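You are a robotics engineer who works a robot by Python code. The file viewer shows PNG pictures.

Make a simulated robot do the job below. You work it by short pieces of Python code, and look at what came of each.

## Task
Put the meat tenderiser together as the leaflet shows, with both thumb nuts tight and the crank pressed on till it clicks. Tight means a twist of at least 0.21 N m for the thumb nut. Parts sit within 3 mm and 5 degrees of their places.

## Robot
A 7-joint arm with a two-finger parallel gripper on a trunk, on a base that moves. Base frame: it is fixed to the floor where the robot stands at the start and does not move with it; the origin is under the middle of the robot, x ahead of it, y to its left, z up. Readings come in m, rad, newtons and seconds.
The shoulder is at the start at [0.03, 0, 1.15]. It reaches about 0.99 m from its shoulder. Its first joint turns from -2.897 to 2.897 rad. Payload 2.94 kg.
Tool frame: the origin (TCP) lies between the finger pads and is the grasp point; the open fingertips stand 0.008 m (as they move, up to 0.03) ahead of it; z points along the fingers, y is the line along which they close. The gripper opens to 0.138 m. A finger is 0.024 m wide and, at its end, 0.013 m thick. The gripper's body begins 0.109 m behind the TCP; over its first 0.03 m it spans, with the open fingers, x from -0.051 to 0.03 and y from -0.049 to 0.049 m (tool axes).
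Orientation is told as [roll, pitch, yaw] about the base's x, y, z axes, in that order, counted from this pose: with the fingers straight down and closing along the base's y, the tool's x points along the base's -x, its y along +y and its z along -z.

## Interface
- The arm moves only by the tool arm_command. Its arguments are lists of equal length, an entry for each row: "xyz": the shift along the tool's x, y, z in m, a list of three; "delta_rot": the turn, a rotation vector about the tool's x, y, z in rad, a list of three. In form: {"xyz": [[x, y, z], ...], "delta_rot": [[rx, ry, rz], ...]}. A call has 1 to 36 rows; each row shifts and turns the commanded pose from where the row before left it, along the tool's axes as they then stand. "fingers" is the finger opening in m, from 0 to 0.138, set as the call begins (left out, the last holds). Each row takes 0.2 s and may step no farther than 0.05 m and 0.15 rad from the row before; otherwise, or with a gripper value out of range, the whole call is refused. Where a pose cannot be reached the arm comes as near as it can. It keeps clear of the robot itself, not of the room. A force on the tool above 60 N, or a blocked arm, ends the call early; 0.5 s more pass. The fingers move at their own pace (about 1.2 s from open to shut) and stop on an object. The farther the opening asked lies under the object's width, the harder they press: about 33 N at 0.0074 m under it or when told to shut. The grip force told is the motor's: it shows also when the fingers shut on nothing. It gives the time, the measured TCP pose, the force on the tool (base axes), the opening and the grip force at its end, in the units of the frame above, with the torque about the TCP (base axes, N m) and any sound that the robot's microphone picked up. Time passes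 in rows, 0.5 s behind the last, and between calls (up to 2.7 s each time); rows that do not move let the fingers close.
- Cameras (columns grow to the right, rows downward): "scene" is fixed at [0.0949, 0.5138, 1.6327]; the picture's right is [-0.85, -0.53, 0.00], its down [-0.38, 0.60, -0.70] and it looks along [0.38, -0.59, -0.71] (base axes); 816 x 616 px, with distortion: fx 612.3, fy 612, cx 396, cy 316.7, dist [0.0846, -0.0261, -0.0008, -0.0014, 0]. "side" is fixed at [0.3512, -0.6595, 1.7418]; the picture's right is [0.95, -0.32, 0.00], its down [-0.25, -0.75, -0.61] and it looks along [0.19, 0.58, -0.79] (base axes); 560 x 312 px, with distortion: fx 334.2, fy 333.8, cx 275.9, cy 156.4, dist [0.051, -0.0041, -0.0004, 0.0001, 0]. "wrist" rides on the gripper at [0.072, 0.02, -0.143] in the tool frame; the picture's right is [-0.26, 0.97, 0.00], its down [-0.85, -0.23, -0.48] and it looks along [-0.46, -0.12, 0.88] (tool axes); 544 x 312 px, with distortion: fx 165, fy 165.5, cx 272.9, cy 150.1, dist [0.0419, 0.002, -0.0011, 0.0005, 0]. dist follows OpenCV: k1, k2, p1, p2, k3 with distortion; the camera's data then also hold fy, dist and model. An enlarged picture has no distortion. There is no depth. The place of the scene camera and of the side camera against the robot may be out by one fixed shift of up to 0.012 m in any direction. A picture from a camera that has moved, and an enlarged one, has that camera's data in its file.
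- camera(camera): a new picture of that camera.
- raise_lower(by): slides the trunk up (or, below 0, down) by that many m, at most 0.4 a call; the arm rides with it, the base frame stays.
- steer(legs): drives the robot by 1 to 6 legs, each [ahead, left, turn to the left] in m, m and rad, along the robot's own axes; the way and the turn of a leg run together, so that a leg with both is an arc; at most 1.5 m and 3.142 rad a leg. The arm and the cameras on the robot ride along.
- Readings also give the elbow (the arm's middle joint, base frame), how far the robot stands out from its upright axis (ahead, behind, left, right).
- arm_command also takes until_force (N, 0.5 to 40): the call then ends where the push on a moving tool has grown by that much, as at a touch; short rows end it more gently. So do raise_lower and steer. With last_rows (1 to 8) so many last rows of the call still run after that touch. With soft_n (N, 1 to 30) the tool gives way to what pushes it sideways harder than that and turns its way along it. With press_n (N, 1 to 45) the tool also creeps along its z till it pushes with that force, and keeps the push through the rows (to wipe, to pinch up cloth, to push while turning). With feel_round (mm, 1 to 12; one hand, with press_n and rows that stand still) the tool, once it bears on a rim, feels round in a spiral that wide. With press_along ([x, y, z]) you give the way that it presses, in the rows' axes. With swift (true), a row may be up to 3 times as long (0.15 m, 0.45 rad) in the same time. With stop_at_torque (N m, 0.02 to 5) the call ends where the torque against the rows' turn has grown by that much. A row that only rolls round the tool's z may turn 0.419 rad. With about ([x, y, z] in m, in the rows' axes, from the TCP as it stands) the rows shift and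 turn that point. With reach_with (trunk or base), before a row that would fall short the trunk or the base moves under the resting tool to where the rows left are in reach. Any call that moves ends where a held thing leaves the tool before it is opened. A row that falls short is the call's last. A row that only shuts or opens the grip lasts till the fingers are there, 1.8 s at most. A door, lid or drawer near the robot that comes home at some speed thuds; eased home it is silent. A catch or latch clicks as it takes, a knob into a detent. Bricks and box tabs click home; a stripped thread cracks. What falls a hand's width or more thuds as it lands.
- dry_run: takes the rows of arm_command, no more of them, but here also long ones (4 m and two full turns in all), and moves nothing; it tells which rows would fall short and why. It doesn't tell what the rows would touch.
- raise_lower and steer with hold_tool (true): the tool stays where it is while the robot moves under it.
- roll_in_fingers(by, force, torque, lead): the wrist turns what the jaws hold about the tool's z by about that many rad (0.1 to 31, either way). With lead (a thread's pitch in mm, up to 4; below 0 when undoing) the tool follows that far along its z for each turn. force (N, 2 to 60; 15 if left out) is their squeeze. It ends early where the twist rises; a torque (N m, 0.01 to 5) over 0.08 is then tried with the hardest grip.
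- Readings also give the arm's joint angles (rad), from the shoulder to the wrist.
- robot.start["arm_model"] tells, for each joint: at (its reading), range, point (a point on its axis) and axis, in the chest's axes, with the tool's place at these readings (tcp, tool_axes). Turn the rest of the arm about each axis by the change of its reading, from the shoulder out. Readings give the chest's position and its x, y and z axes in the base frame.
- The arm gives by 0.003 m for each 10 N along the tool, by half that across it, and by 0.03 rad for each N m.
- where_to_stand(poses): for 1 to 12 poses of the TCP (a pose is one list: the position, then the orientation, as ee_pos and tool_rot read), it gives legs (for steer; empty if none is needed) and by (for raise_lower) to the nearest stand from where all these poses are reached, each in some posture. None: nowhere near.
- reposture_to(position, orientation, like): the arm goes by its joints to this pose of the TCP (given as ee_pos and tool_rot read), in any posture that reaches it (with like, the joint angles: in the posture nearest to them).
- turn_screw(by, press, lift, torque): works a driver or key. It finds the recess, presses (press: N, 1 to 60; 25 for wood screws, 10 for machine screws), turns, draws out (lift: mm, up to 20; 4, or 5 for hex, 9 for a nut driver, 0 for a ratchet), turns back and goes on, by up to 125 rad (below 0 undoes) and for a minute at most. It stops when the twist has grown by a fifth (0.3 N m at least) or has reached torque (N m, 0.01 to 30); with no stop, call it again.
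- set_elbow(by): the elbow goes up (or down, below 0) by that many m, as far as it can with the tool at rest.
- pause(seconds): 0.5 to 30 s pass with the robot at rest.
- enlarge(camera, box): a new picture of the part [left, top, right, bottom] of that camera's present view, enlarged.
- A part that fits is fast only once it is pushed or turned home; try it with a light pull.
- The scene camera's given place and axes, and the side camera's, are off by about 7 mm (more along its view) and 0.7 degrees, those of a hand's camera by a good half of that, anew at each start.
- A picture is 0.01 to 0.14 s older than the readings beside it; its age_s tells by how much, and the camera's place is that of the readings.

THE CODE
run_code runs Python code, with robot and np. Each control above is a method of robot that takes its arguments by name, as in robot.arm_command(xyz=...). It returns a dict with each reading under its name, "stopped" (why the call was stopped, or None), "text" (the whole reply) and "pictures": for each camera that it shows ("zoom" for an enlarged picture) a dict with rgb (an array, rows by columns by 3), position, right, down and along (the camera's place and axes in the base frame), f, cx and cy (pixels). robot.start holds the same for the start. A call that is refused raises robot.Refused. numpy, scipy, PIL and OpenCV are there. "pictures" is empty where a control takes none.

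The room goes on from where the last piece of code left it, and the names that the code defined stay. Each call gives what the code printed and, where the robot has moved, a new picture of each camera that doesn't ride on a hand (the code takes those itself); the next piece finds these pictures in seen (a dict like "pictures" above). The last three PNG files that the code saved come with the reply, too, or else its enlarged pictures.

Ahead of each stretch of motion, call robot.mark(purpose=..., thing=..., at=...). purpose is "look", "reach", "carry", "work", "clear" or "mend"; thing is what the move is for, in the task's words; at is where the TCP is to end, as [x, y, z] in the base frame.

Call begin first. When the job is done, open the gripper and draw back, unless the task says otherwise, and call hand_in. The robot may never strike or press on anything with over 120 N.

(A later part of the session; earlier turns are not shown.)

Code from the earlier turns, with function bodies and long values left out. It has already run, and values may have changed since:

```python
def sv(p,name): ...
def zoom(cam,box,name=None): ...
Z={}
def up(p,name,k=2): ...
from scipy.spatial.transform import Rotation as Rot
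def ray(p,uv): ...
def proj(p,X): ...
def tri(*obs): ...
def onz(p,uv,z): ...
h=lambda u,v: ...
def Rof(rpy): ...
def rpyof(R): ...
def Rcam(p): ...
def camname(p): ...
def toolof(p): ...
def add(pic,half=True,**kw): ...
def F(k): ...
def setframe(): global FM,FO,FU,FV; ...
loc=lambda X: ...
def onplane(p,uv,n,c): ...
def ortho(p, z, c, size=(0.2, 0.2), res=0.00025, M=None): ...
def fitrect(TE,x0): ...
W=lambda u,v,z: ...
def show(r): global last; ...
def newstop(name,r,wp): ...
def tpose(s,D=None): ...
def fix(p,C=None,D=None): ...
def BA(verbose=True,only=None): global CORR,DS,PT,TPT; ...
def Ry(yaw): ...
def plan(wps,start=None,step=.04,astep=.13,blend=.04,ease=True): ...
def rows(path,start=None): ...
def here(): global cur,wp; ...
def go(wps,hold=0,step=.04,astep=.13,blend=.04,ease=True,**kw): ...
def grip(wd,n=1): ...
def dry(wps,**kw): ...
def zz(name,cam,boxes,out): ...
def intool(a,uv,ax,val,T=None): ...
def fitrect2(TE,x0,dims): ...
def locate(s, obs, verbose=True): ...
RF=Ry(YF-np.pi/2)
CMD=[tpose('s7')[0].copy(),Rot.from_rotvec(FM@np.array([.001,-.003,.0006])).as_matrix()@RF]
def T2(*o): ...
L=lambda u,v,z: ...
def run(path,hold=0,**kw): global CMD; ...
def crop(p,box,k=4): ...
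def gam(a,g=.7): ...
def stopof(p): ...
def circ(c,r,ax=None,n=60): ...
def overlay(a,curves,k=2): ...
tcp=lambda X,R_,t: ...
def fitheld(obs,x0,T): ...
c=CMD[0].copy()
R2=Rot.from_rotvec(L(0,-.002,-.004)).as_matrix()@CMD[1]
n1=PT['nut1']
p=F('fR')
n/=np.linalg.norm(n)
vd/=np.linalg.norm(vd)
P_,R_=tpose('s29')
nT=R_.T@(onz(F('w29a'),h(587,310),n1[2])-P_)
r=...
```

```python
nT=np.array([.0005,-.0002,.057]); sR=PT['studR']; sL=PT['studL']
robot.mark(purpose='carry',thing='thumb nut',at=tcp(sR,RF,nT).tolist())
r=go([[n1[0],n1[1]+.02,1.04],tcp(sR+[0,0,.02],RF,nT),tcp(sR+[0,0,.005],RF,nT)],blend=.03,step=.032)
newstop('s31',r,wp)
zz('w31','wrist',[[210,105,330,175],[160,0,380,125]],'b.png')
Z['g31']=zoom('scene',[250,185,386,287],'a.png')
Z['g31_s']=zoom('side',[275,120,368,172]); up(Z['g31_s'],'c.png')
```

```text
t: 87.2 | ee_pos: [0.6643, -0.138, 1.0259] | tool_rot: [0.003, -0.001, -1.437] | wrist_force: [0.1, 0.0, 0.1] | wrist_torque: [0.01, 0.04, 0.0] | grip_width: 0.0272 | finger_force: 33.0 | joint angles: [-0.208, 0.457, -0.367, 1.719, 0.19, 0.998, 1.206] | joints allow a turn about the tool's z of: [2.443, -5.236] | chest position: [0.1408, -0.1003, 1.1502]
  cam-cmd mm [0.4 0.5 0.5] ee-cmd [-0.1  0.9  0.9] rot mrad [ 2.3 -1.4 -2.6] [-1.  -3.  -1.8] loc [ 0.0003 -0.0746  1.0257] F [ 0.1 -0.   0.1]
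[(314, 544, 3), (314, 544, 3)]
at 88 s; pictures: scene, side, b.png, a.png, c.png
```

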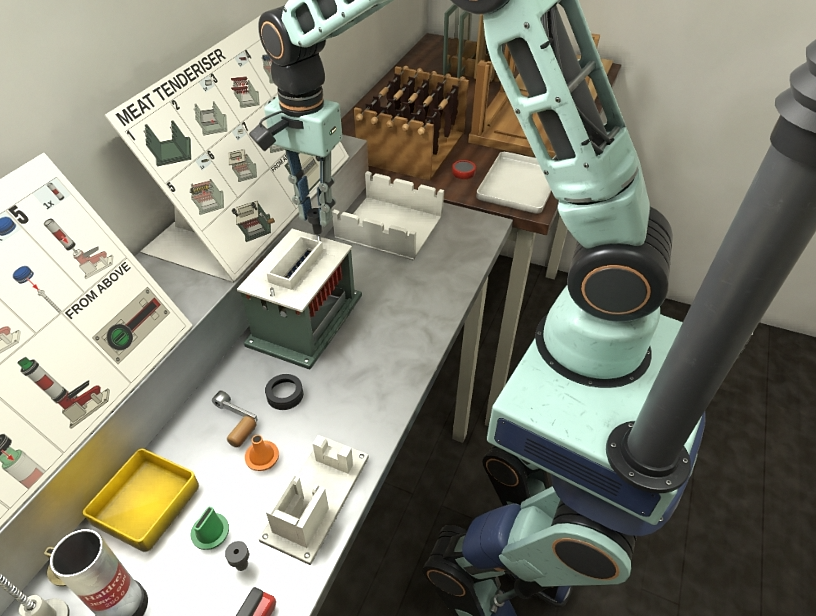

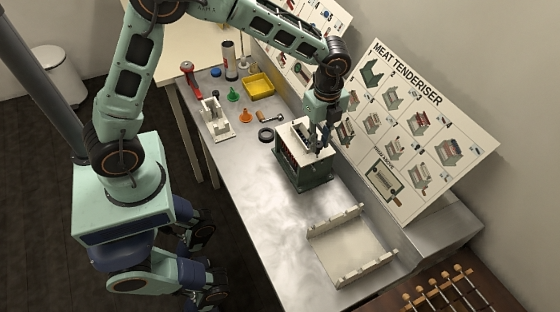

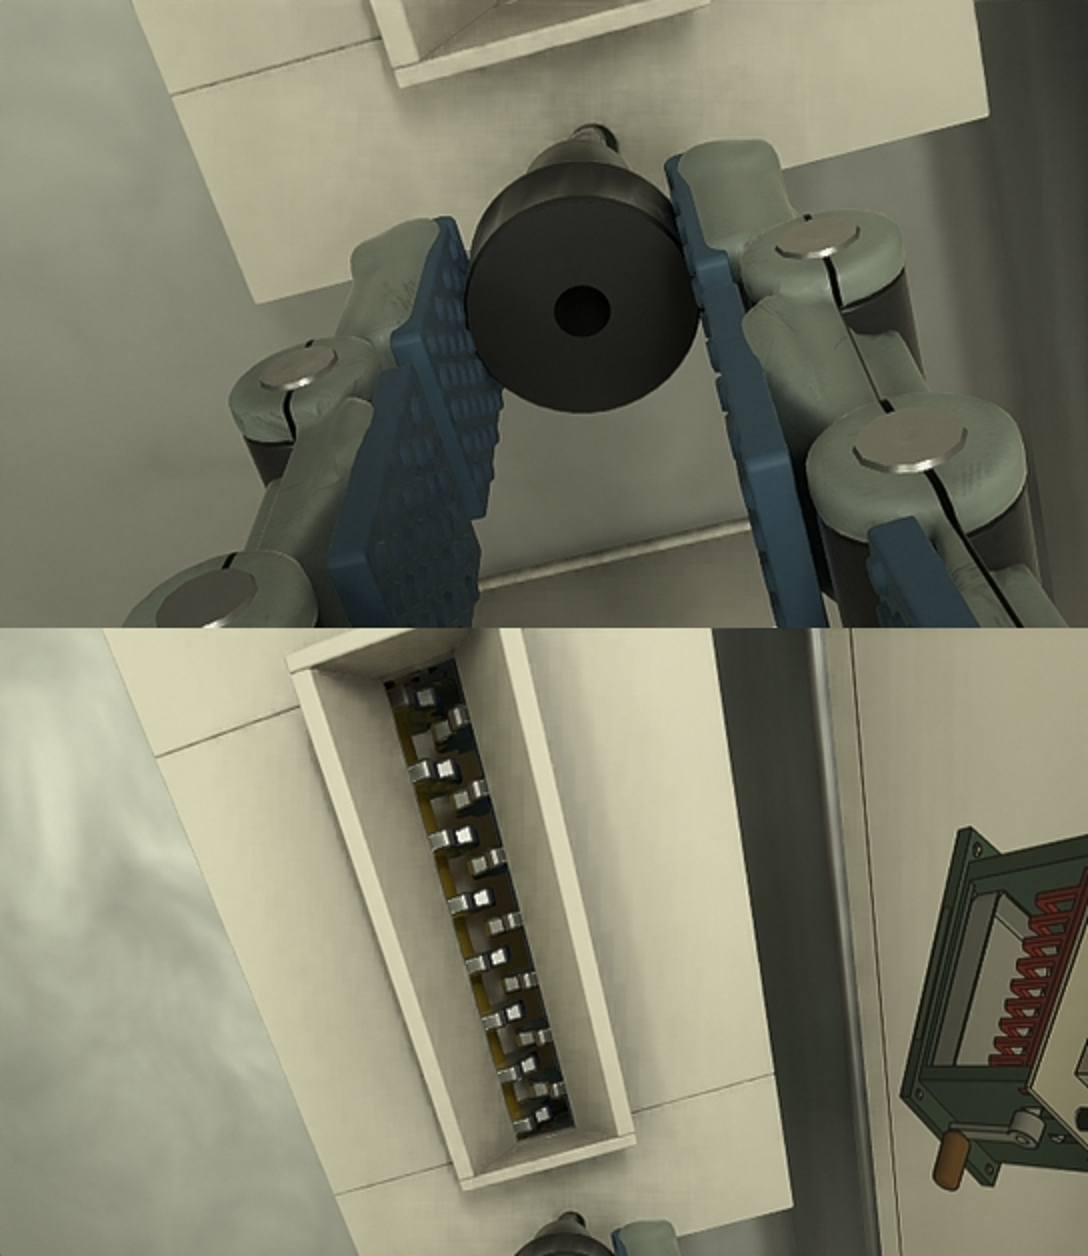

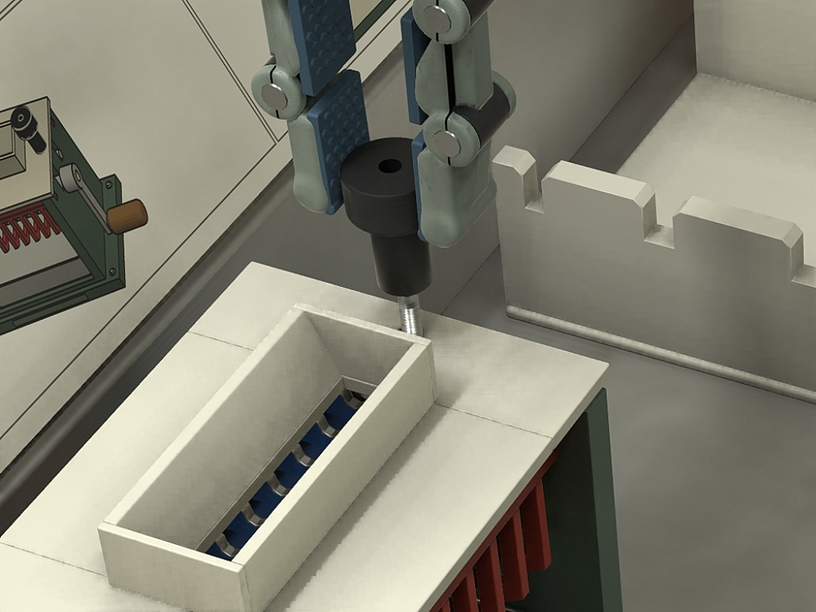

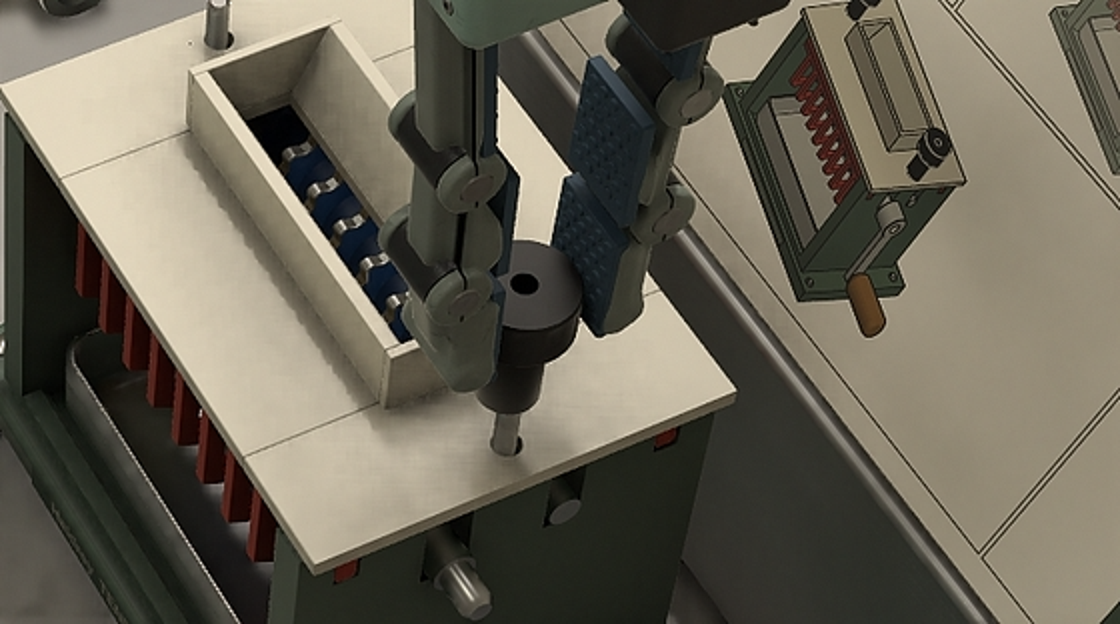

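```python
top=T2(('g31',(390,165.5)),('g31_s',h(524,284))); print((top-sR)@FM)
foot=T2(('g31',(403,274)),('g31_s',h(509,388))); print((foot-sR)@FM)
covc={'FR':T2(('g31',(608,364)),('g31_s',h(312,566))),'BR':T2(('g31',(252,262)),('g31_s',h(737,391)))}
locate('s31',[('w31a',covc['FR'],h(257,303)),('w31a',covc['BR'],h(989,114)),('w31a',top,h(582,311))])
P_,R_=tpose('s31'); print((P_+R_@nT-sR)@FM)
```

```text
[-0.0004 -0.0736  1.0093] [0.1, 0.1]
[-0.0004  0.0013  0.0463]
[-0.0001 -0.0743  0.9705] [0.3, 0.3]
[-0.0001  0.0006  0.0075]
[-0.0589 -0.0859  0.9479] [0.6, 0.6]
[ 0.0608 -0.0861  0.9479] [0.1, 0.1]
tool [-0.0004 -0.0743  1.0259] tilt mrad [ 0.6 -1.6 -2.4] -cmd [-0.6  1.   0.9] res mm [-0.6  0.  -0.   0.1  0.3 -0.2]
[-0.0005  0.0011  0.0059]
at 88 s; pictures: none, as the robot has not moved
```

```python
c=CMD[0].copy()
r=go([c+L(.0002,-.0003,-.003),c+L(.0002,-.0003,-.021)],step=.003,blend=.001,ease=False,until_force=5)
Z['g32']=zoom('scene',[250,185,386,287],'a.png')
Z['g32_s']=zoom('side',[275,120,368,172]); up(Z['g32_s'],'c.png')
```

```text
t: 92.5 | ee_pos: [0.6643, -0.1403, 1.0098] | tool_rot: [0.003, -0.001, -1.435] | wrist_force: [0.4, 0.0, -0.2] | wrist_torque: [0.01, -0.02, 0.05] | grip_width: 0.0272 | finger_force: 32.8 | joint angles: [-0.199, 0.483, -0.361, 1.735, 0.202, 0.958, 1.194] | joints allow a turn about the tool's z of: [2.443, -5.236] | chest position: [0.1409, -0.1003, 1.1501] | stopped in row 8: the force on the tool changed by as much as was asked; the commanded pose now lies on the row's line, as far along as the tool got
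  cam-cmd mm [ 1.2 -0.   4. ] ee-cmd [-0.6 -1.   5.8] rot mrad [ 4.2 -2.7 -0.6] [-1.  -3.   0.2] loc [ 0.0007 -0.0762  1.0089] F [ 0.4 -0.1 -0.2]
  CMD now [ 0.0004 -0.0756  1.0089]
at 93 s; pictures: scene, side, a.png, c.png
```

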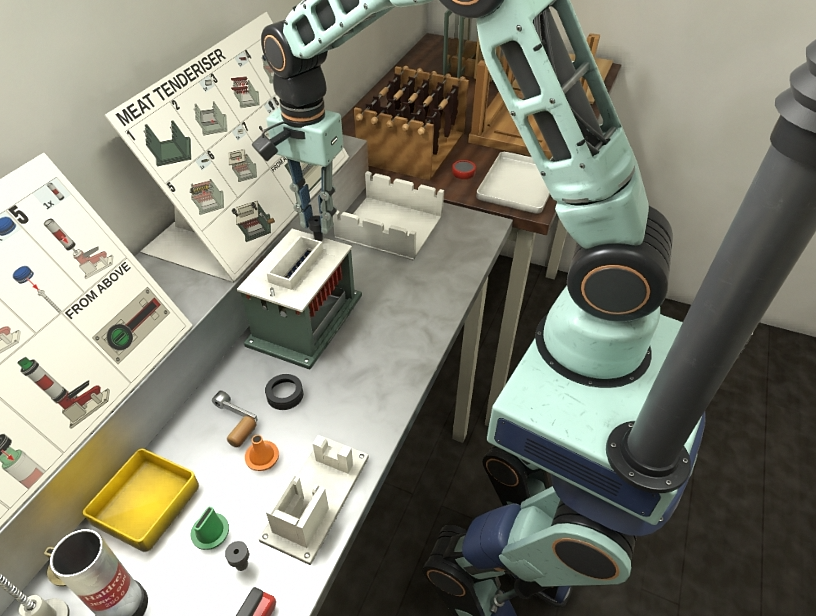

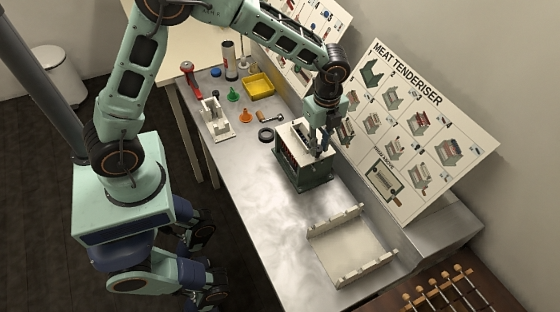

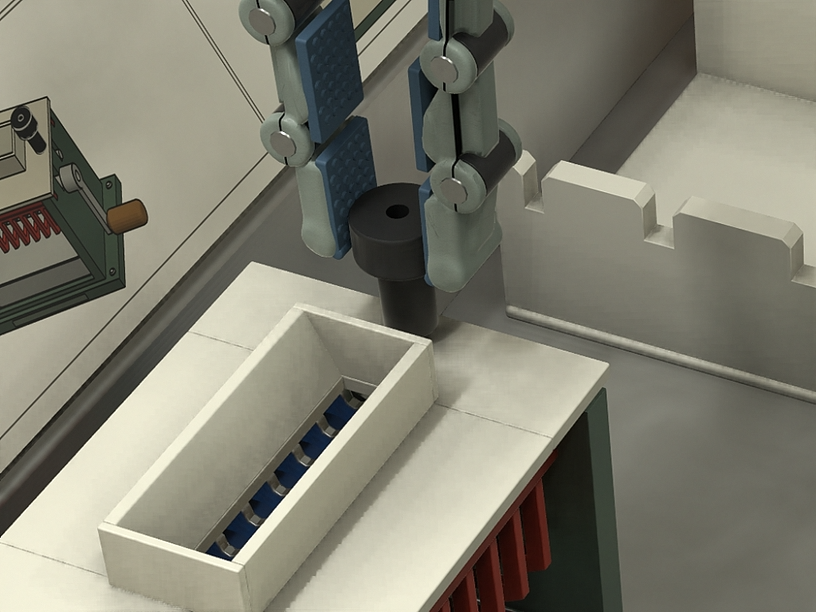

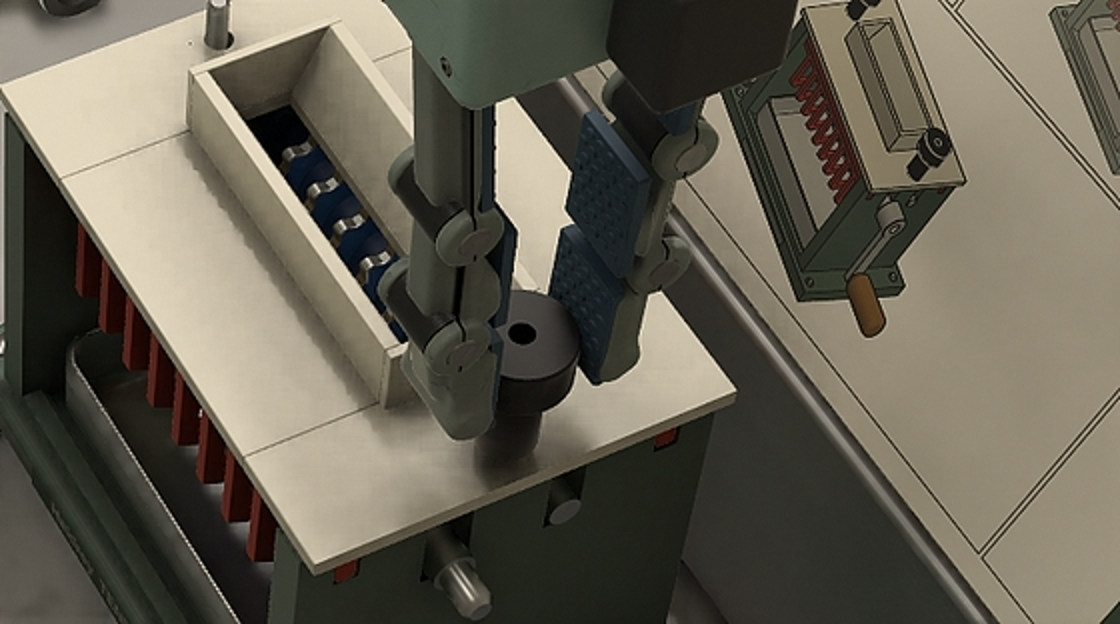

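```python
T2(('g32',(398,211)),('g32_s',h(522,334)))
robot.mark(purpose='work',thing='thumb nut',at=(CMD[0]-[0,0,.004]).tolist())
r=go([CMD[0]+L(0,.0002,-.0015)])
r=robot.roll_in_fingers(by=25,force=15,torque=.3,lead=1.0); show(r); here()
Z['g33']=zoom('scene',[250,185,386,287],'a.png')
Z['g33_s']=zoom('side',[275,120,368,172]); up(Z['g33_s'],'c.png')
newstop('s33',r,wp); zz('w33','wrist',[[210,105,330,175]],'b.png')
```

```text
[-0.     -0.0754  0.9923] [0.1, 0.1]
t: 93.2 | ee_pos: [0.6643, -0.1402, 1.0098] | tool_rot: [0.003, -0.001, -1.435] | wrist_force: [0.3, -3.0, 3.0] | wrist_torque: [-0.02, 0.0, 0.03] | grip_width: 0.0272 | finger_force: 32.9 | joint angles: [-0.201, 0.485, -0.361, 1.735, 0.201, 0.958, 1.196] | joints allow a turn about the tool's z of: [2.443, -5.236] | chest position: [0.1407, -0.1004, 1.1502]
  cam-cmd mm [ 1.2 -0.1  0.6] ee-cmd [-0.6 -1.1  2.4] rot mrad [ 3.2 -2.6 -1.4] [-1.  -3.   0.2] loc [ 0.0007 -0.0761  1.0089] F [-0.1 -3.   3. ]
t: 147.3 | ee_pos: [0.6641, -0.1393, 1.0045] | tool_rot: [0.0, -0.006, -1.315] | wrist_force: [0.7, -0.1, 0.7] | mean force: [-0.14, -0.09, -0.29] | wrist_torque: [0.0, -0.01, -0.01] | grip_width: 0.0412 | finger_force: 0.0 | joint angles: [-0.232, 0.492, -0.394, 1.742, 0.218, 0.948, 1.065] | chest position: [0.1409, -0.1002, 1.1501] | fingers rolled: 24.993 | strokes: 10
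  cam-cmd mm [ 0.1  1.1 -2.9] ee-cmd [-0.7 -0.2 -2.9] rot mrad [ -4.4   0.6 119.6] [ -6.   -0.4 120.2] loc [ 0.0001 -0.075   1.0045] F [ 0.7 -0.2  0.7]
[(314, 544, 3)]
at 147 s; pictures: scene, side, a.png, c.png, b.png
```

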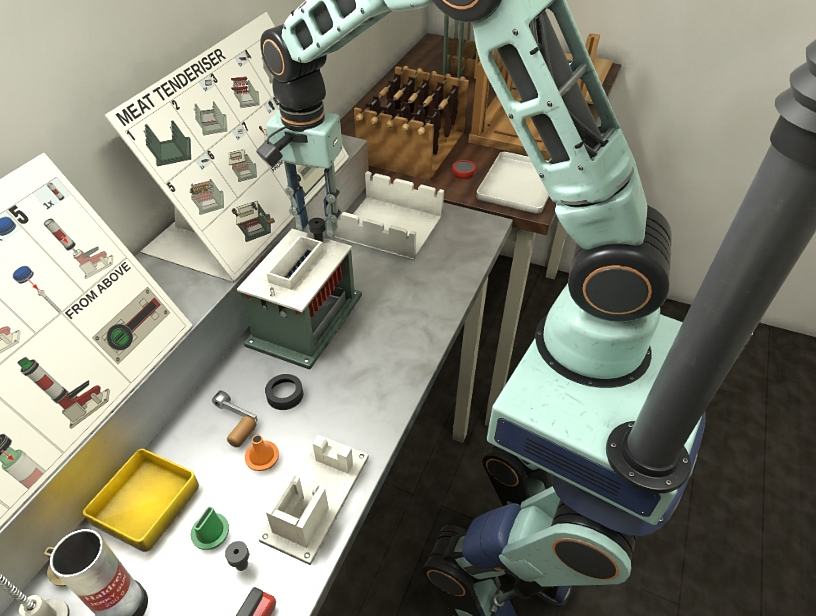

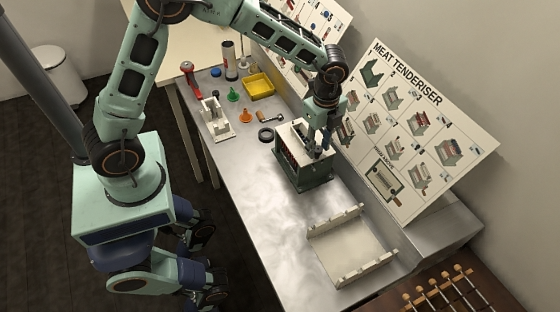

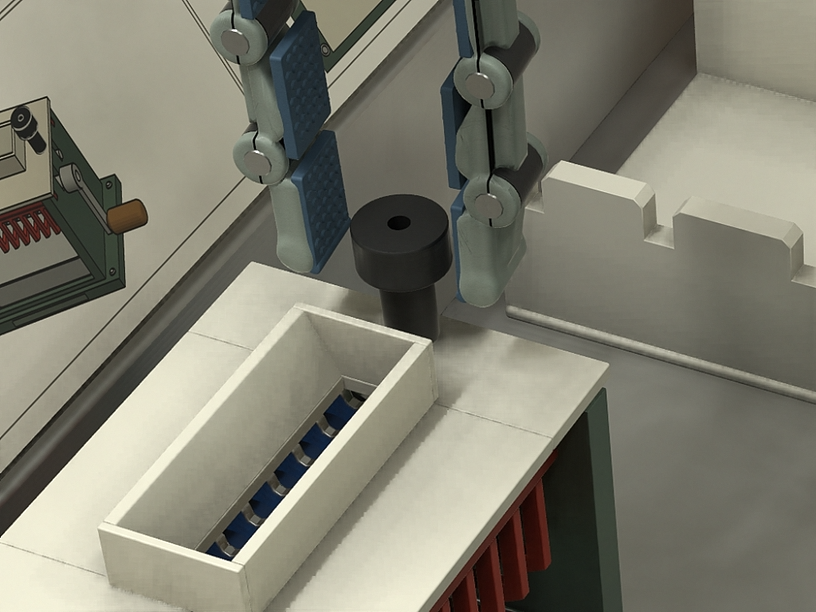

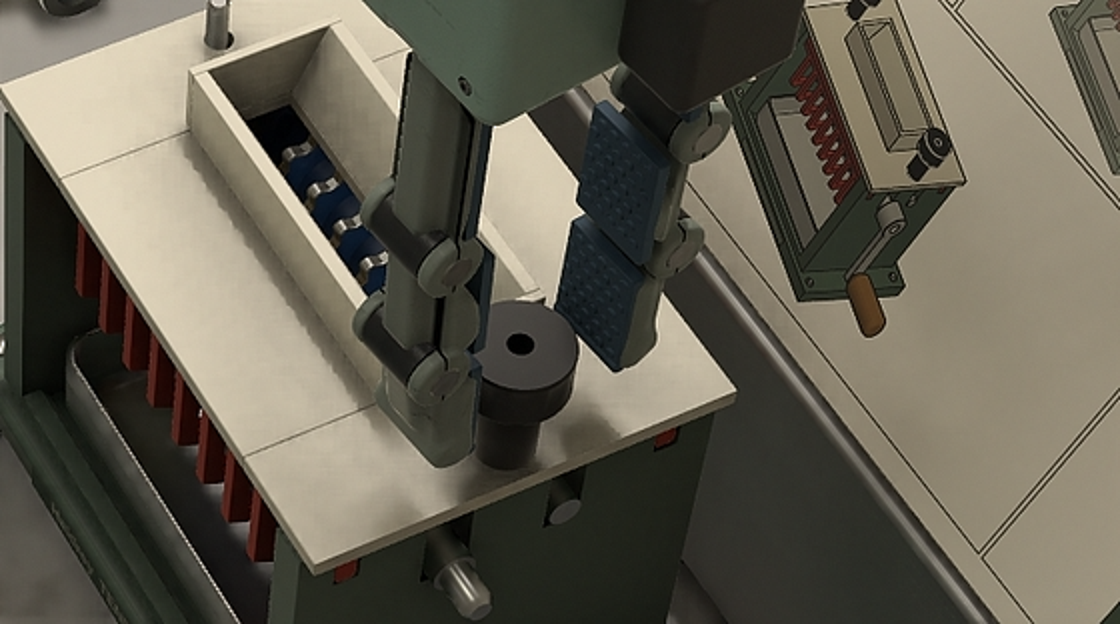

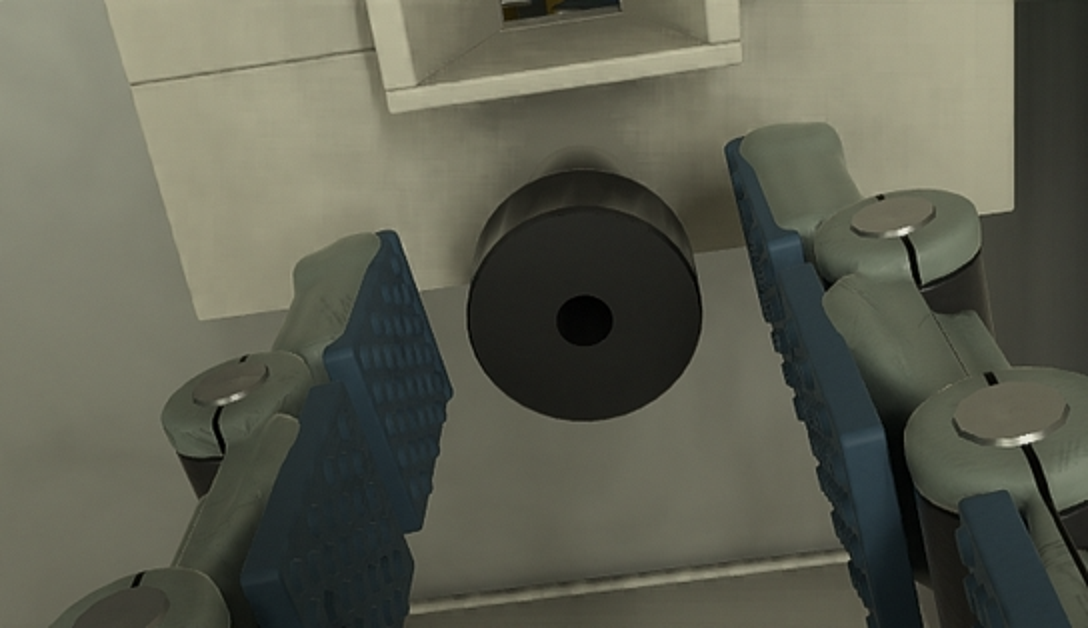

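```python
X=T2(('g33',(399.5,222)),('g33_s',h(520,344)))
if X[2]<.9905:
    r=robot.roll_in_fingers(by=10,force=15,torque=.3,lead=1.0); show(r); here(); print(r['text'])
    Z['g34']=zoom('scene',[250,185,386,287],'a.png')
    Z['g34_s']=zoom('side',[275,120,368,172]); up(Z['g34_s'],'c.png')
```

```text
[-0.0001 -0.0753  0.9885] [0.1, 0.1]
t: 155.3 | ee_pos: [0.6661, -0.139, 1.0048] | tool_rot: [0.0, -0.006, -0.819] | wrist_force: [-0.6, 0.3, 0.0] | mean force: [0.05, -0.02, 0.0] | wrist_torque: [0.0, -0.03, 0.0] | grip_width: 0.0412 | finger_force: 0.1 | joint angles: [-0.143, 0.478, -0.278, 1.744, 0.152, 0.935, 0.621] | chest position: [0.1409, -0.1002, 1.1501] | fingers rolled: 0.471 | strokes: 2 | stopped: the twist at the wrist rose to the torque asked for
  cam-cmd mm [ 0.1  0.4 -3.4] ee-cmd [ 1.3 -0.2 -2.6] rot mrad [ -3.7  -0.3 616. ] [ -5.8  -1.8 616.2] loc [ 0.0011 -0.0753  1.0044] F [-0.6  0.4  0. ]
t: 155.3
ee_pos: [0.6661, -0.139, 1.0048]
tool_rot: [0.0, -0.006, -0.819]
wrist_force: [-0.6, 0.3, 0.0]
mean force: [0.05, -0.02, 0.0]
wrist_torque: [0.0, -0.03, 0.0]
grip_width: 0.0412
finger_force: 0.1
joint angles: [-0.143, 0.478, -0.278, 1.744, 0.152, 0.935, 0.621]
elbow: [0.3658, -0.0844, 1.4533]
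trunk travel left (down, up): [-0.371, 0.083]
robot x, y, heading: [0.1411, -0.1013, -0.002]
stands out: [0.578, 0.283, 0.283, 0.283]
chest position: [0.1409, -0.1002, 1.1501]
chest axes: [[1.0, -0.0017, 0.0], [0.0017, 1.0, 0.0], [0.0, 0.0, 1.0]]
fingers rolled: 0.471
strokes: 2
stopped: the twist at the wrist rose to the torque asked for
at 155 s; pictures: scene, side, a.png, c.png
```

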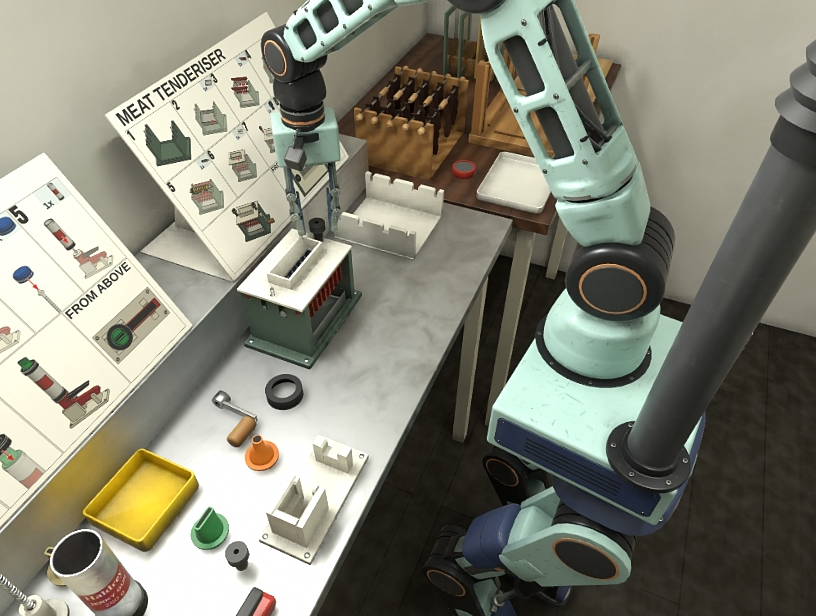

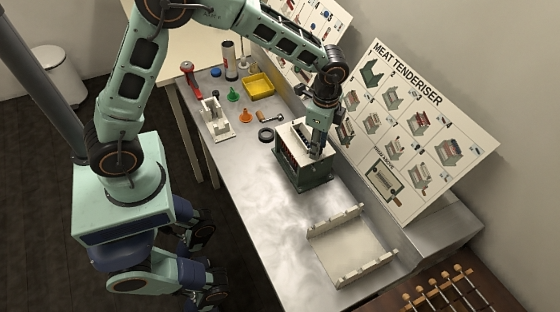

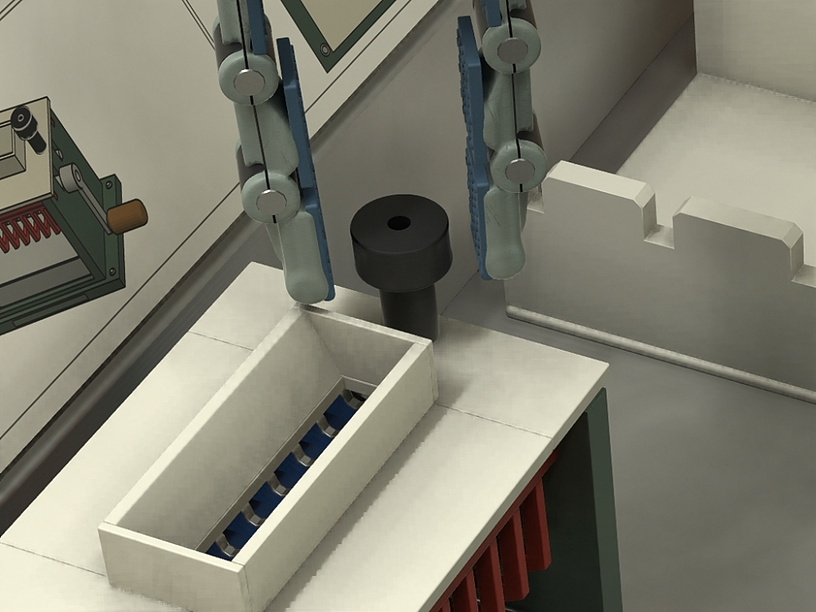

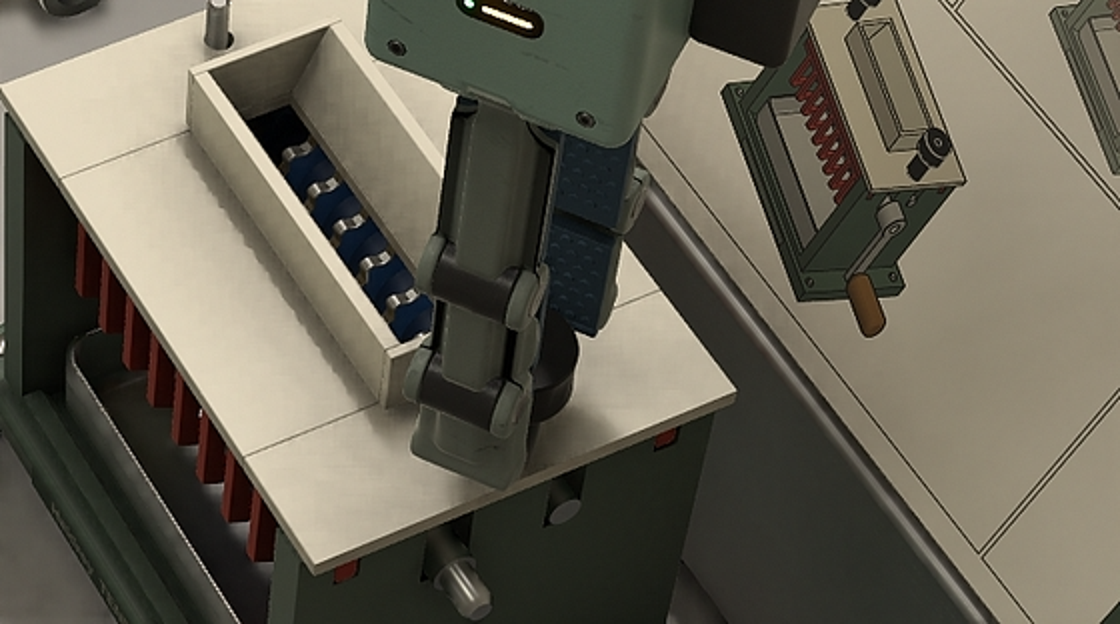

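```python
n2=PT['nut2']; print(loc(n2))
print('stand'); T2(('nut2',(431,150)),('crank_s',h(196,167))); T2(('nut2',(596,222)),('crank_s',h(51,212)))
print('green'); T2(('nut2',(153,171)),('crank_s',h(376,96)))
print('orange',loc(PT['orange']))
print('ring'); T2(('crank',(579,112)),('crank_s',h(728,557)))
Z['n2']=zoom('scene',[30,480,330,616],'a.png')
Z['ck']=zoom('scene',[170,370,306,472],'b.png')
Z['ck_s']=zoom('side',[222,95,315,147]); up(Z['ck_s'],'c.png')
```

```text
[-0.1466  0.4185  0.8583]
stand
[-0.1631  0.3697  0.8854] [0.6, 0.6]
[-0.2166  0.3697  0.8861] [0.6, 0.6]
green
[-0.0846  0.4     0.8639] [0.2, 0.2]
orange [-0.0849  0.2747  0.8704]
ring
[-0.0544  0.1608  0.8371] [0.1, 0.1]
at 155 s; pictures: a.png, b.png, c.png
```

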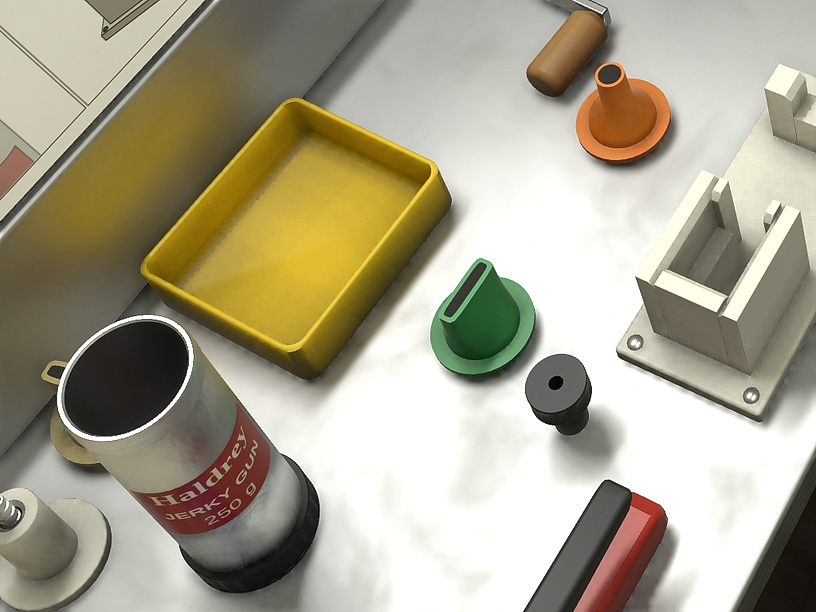

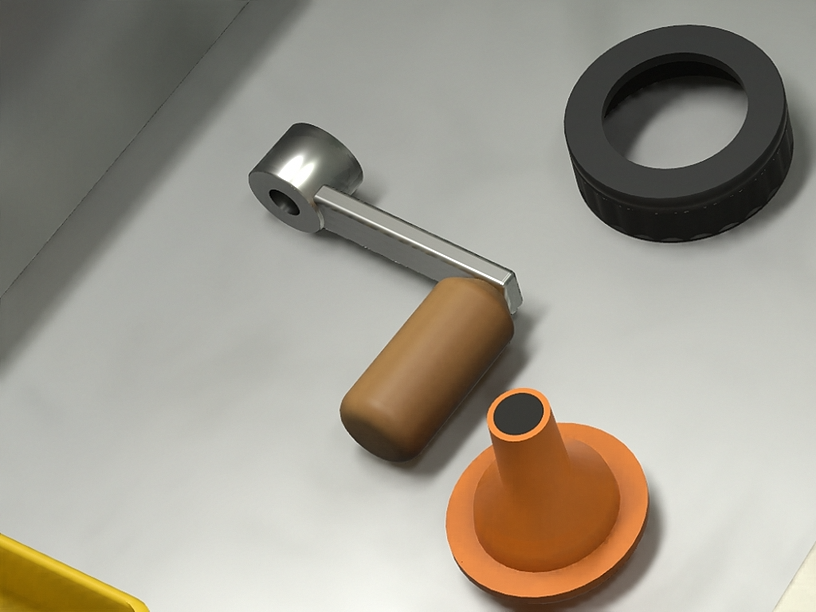

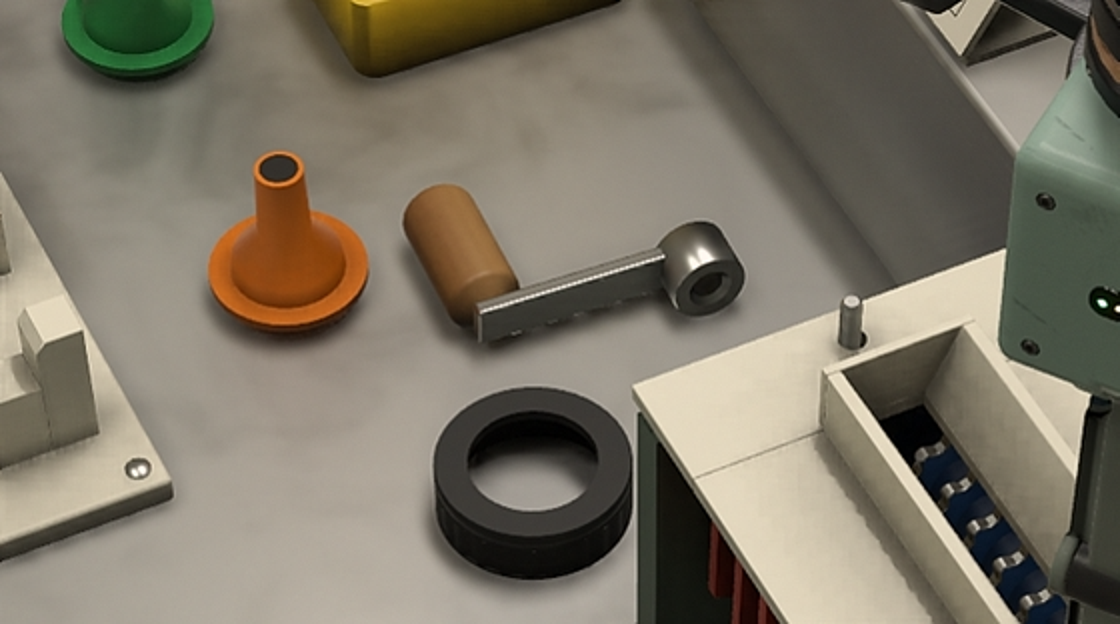

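```python
Rz=lambda a:Rot.from_rotvec([0,0,a]).as_matrix()
CMD=[W(.0006,-.0753,1.004),Rot.from_rotvec(L(-.002,-.001,0)).as_matrix()@Rz(.616)@RF]
RN=Rz(.26)@RF
pth=[W(.0006,-.0753,1.05),([n2[0],n2[1],1.01],RN),[n2[0],n2[1],.8755]]
dry(pth,blend=.03)
```

```text
20 every row is in reach
at 155 s; pictures: scene, side
```

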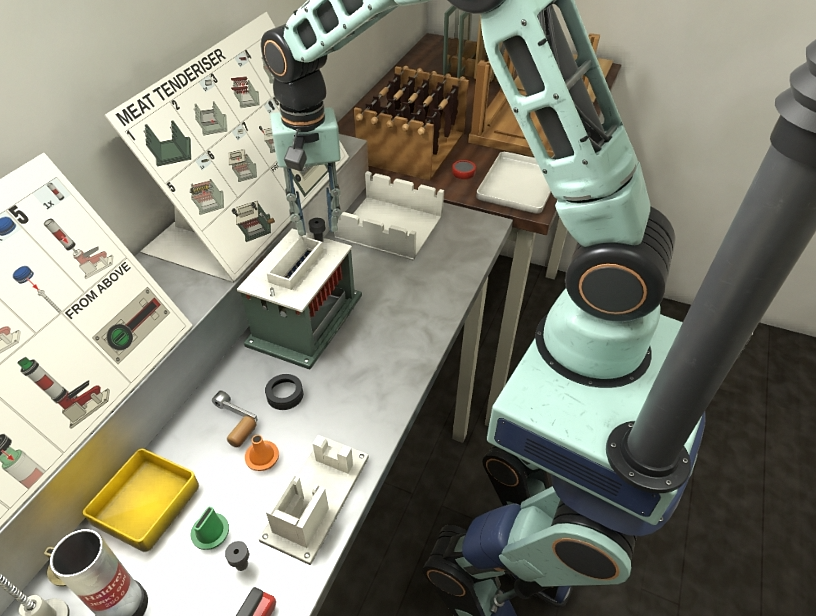

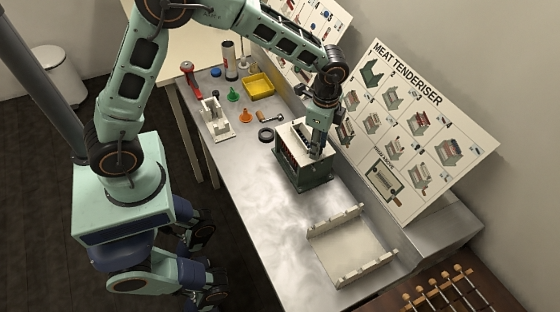

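```python
robot.mark(purpose='reach',thing='second thumb nut',at=[n2[0],n2[1],.875])
pth[-1]=[n2[0],n2[1],.905]
r=go(pth,blend=.03)
newstop('s35',r,wp); zz('w35','wrist',[[210,95,330,165],[120,60,420,235]],'b.png')
Z['g35']=zoom('scene',[170,480,350,616],'a.png')
```

```text
t: 159.6 | ee_pos: [0.4531, 0.3322, 0.9037] | tool_rot: [-0.002, -0.006, -1.17] | wrist_force: [0.2, -0.5, -0.6] | wrist_torque: [-0.04, 0.01, -0.01] | grip_width: 0.0412 | finger_force: 0.0 | joint angles: [-1.051, 0.684, -0.073, 1.712, 0.063, 0.752, 2.117] | joints allow a turn about the tool's z of: [1.571, -5.934] | chest position: [0.1409, -0.1001, 1.1502]
  cam-cmd mm [ 1.2  1.4 -2.8] ee-cmd [ 1.   1.5 -1.3] rot mrad [-2.   1.   3.4] [-6.3  0.4  5.2] loc [-0.1455  0.42    0.9029] F [ 0.1 -0.5 -0.6]
[(314, 544, 3), (314, 544, 3)]
at 160 s; pictures: scene, side, b.png, a.png
```

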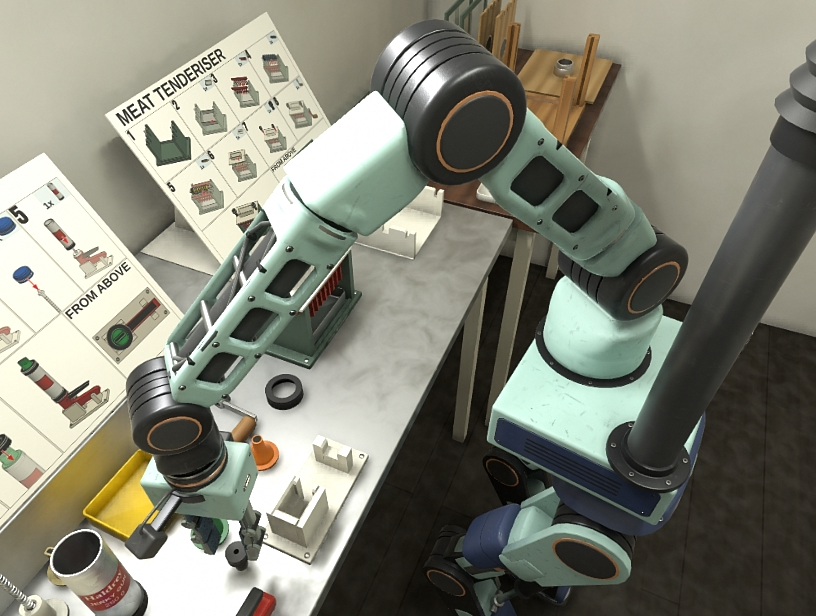

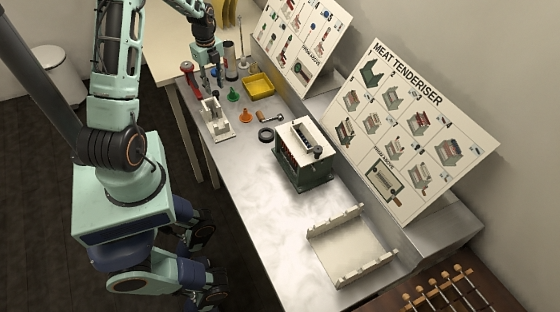

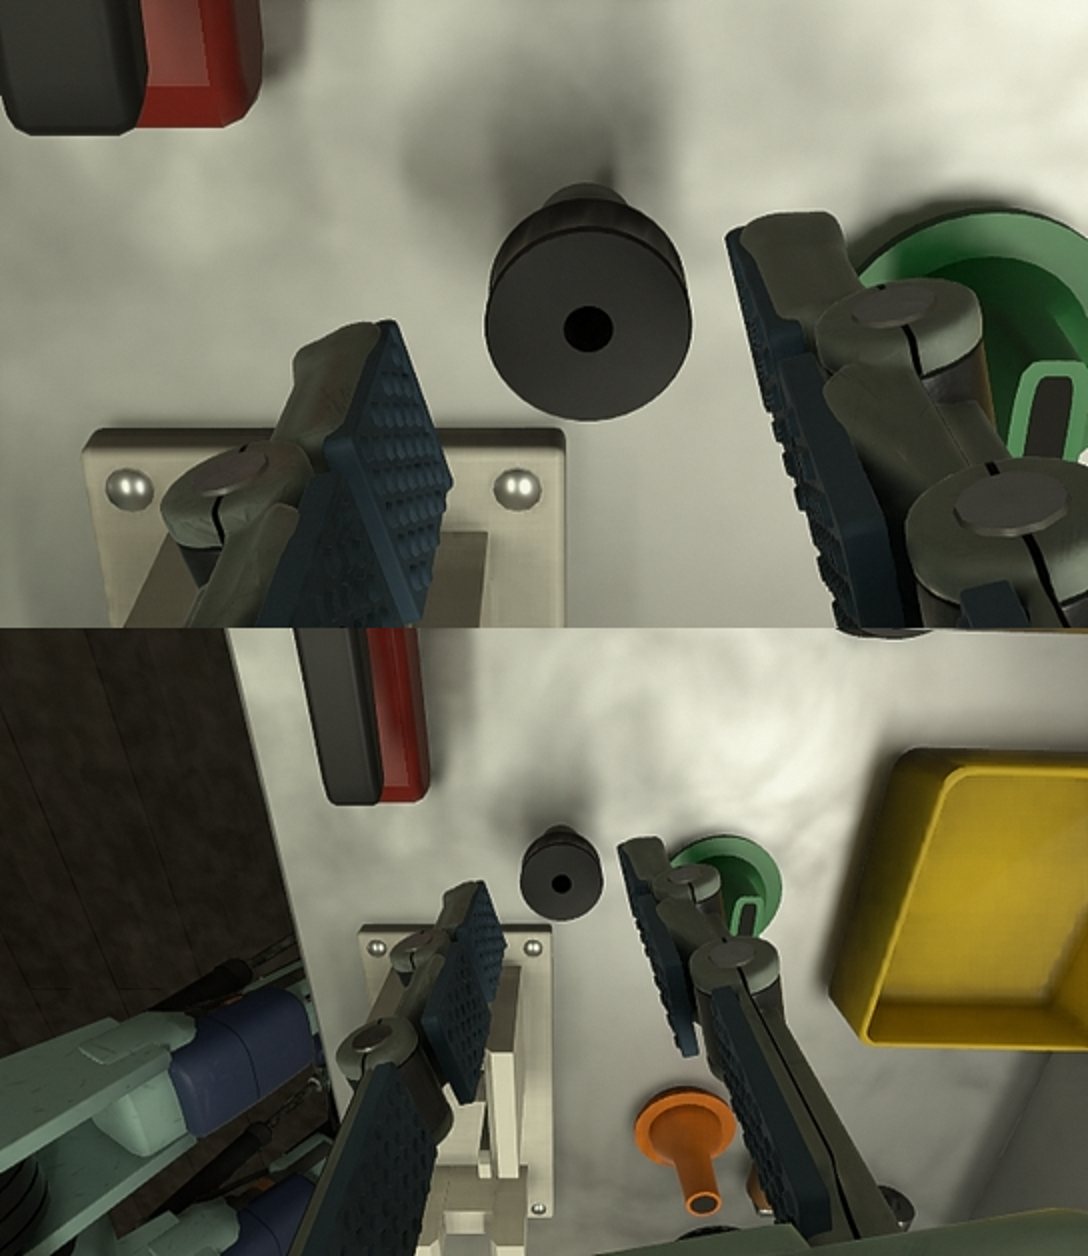

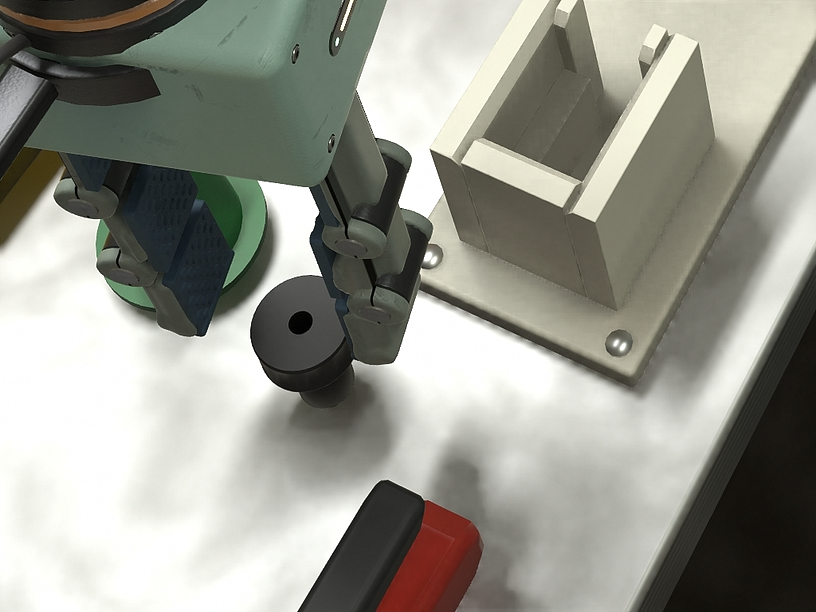

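```python
locate('s35',[('w35a',PT['nut2'],h(588,329)),('w35a',PT['gscr'],h(129,489)),('w35b',PT['orange'],h(704,1203-628))])
P_,R_=tpose('s35'); X=onz(F('w35a'),h(588,329),n2[2]); d=X-P_; print('nut - tcp',d@FM,'in tool',R_.T@d)
c=CMD[0].copy(); e=np.array([d[0]*.6,d[1]*.6,d[2]+.017])
r=go([(c+e,Rot.from_rotvec(L(.002,0,0)).as_matrix()@CMD[1])],step=.012)
newstop('s36',r,wp); zz('w36','wrist',[[210,105,330,175]],'b.png')
```

```text
tool [-0.147   0.4205  0.9027] tilt mrad [ -4.1   1.2 263.5] -cmd [-0.3  1.9 -2.3] res mm [-0.1 -0.2  0.1 -0.2 -0.3  0.2]
nut - tcp [ 0.0004 -0.0021 -0.0445] in tool [-0.002  -0.0001  0.0445]
t: 160.9 | ee_pos: [0.4529, 0.3282, 0.8768] | tool_rot: [-0.002, -0.005, -1.17] | wrist_force: [-0.1, -0.3, -0.6] | wrist_torque: [0.02, 0.01, 0.03] | grip_width: 0.0412 | finger_force: 0.1 | joint angles: [-1.044, 0.728, -0.07, 1.728, 0.07, 0.693, 2.108] | joints allow a turn about the tool's z of: [1.571, -5.934] | chest position: [0.141, -0.1002, 1.1501]
  cam-cmd mm [ 0.6 -1.3 -1.6] ee-cmd [ 0.  -1.2 -0.7] rot mrad [-3.8 -2.1  3.2] [-7.3  0.6  5.2] loc [-0.146   0.416   0.8764] F [-0.1 -0.3 -0.6]
[(314, 544, 3)]
at 161 s; pictures: scene, side, b.png
```

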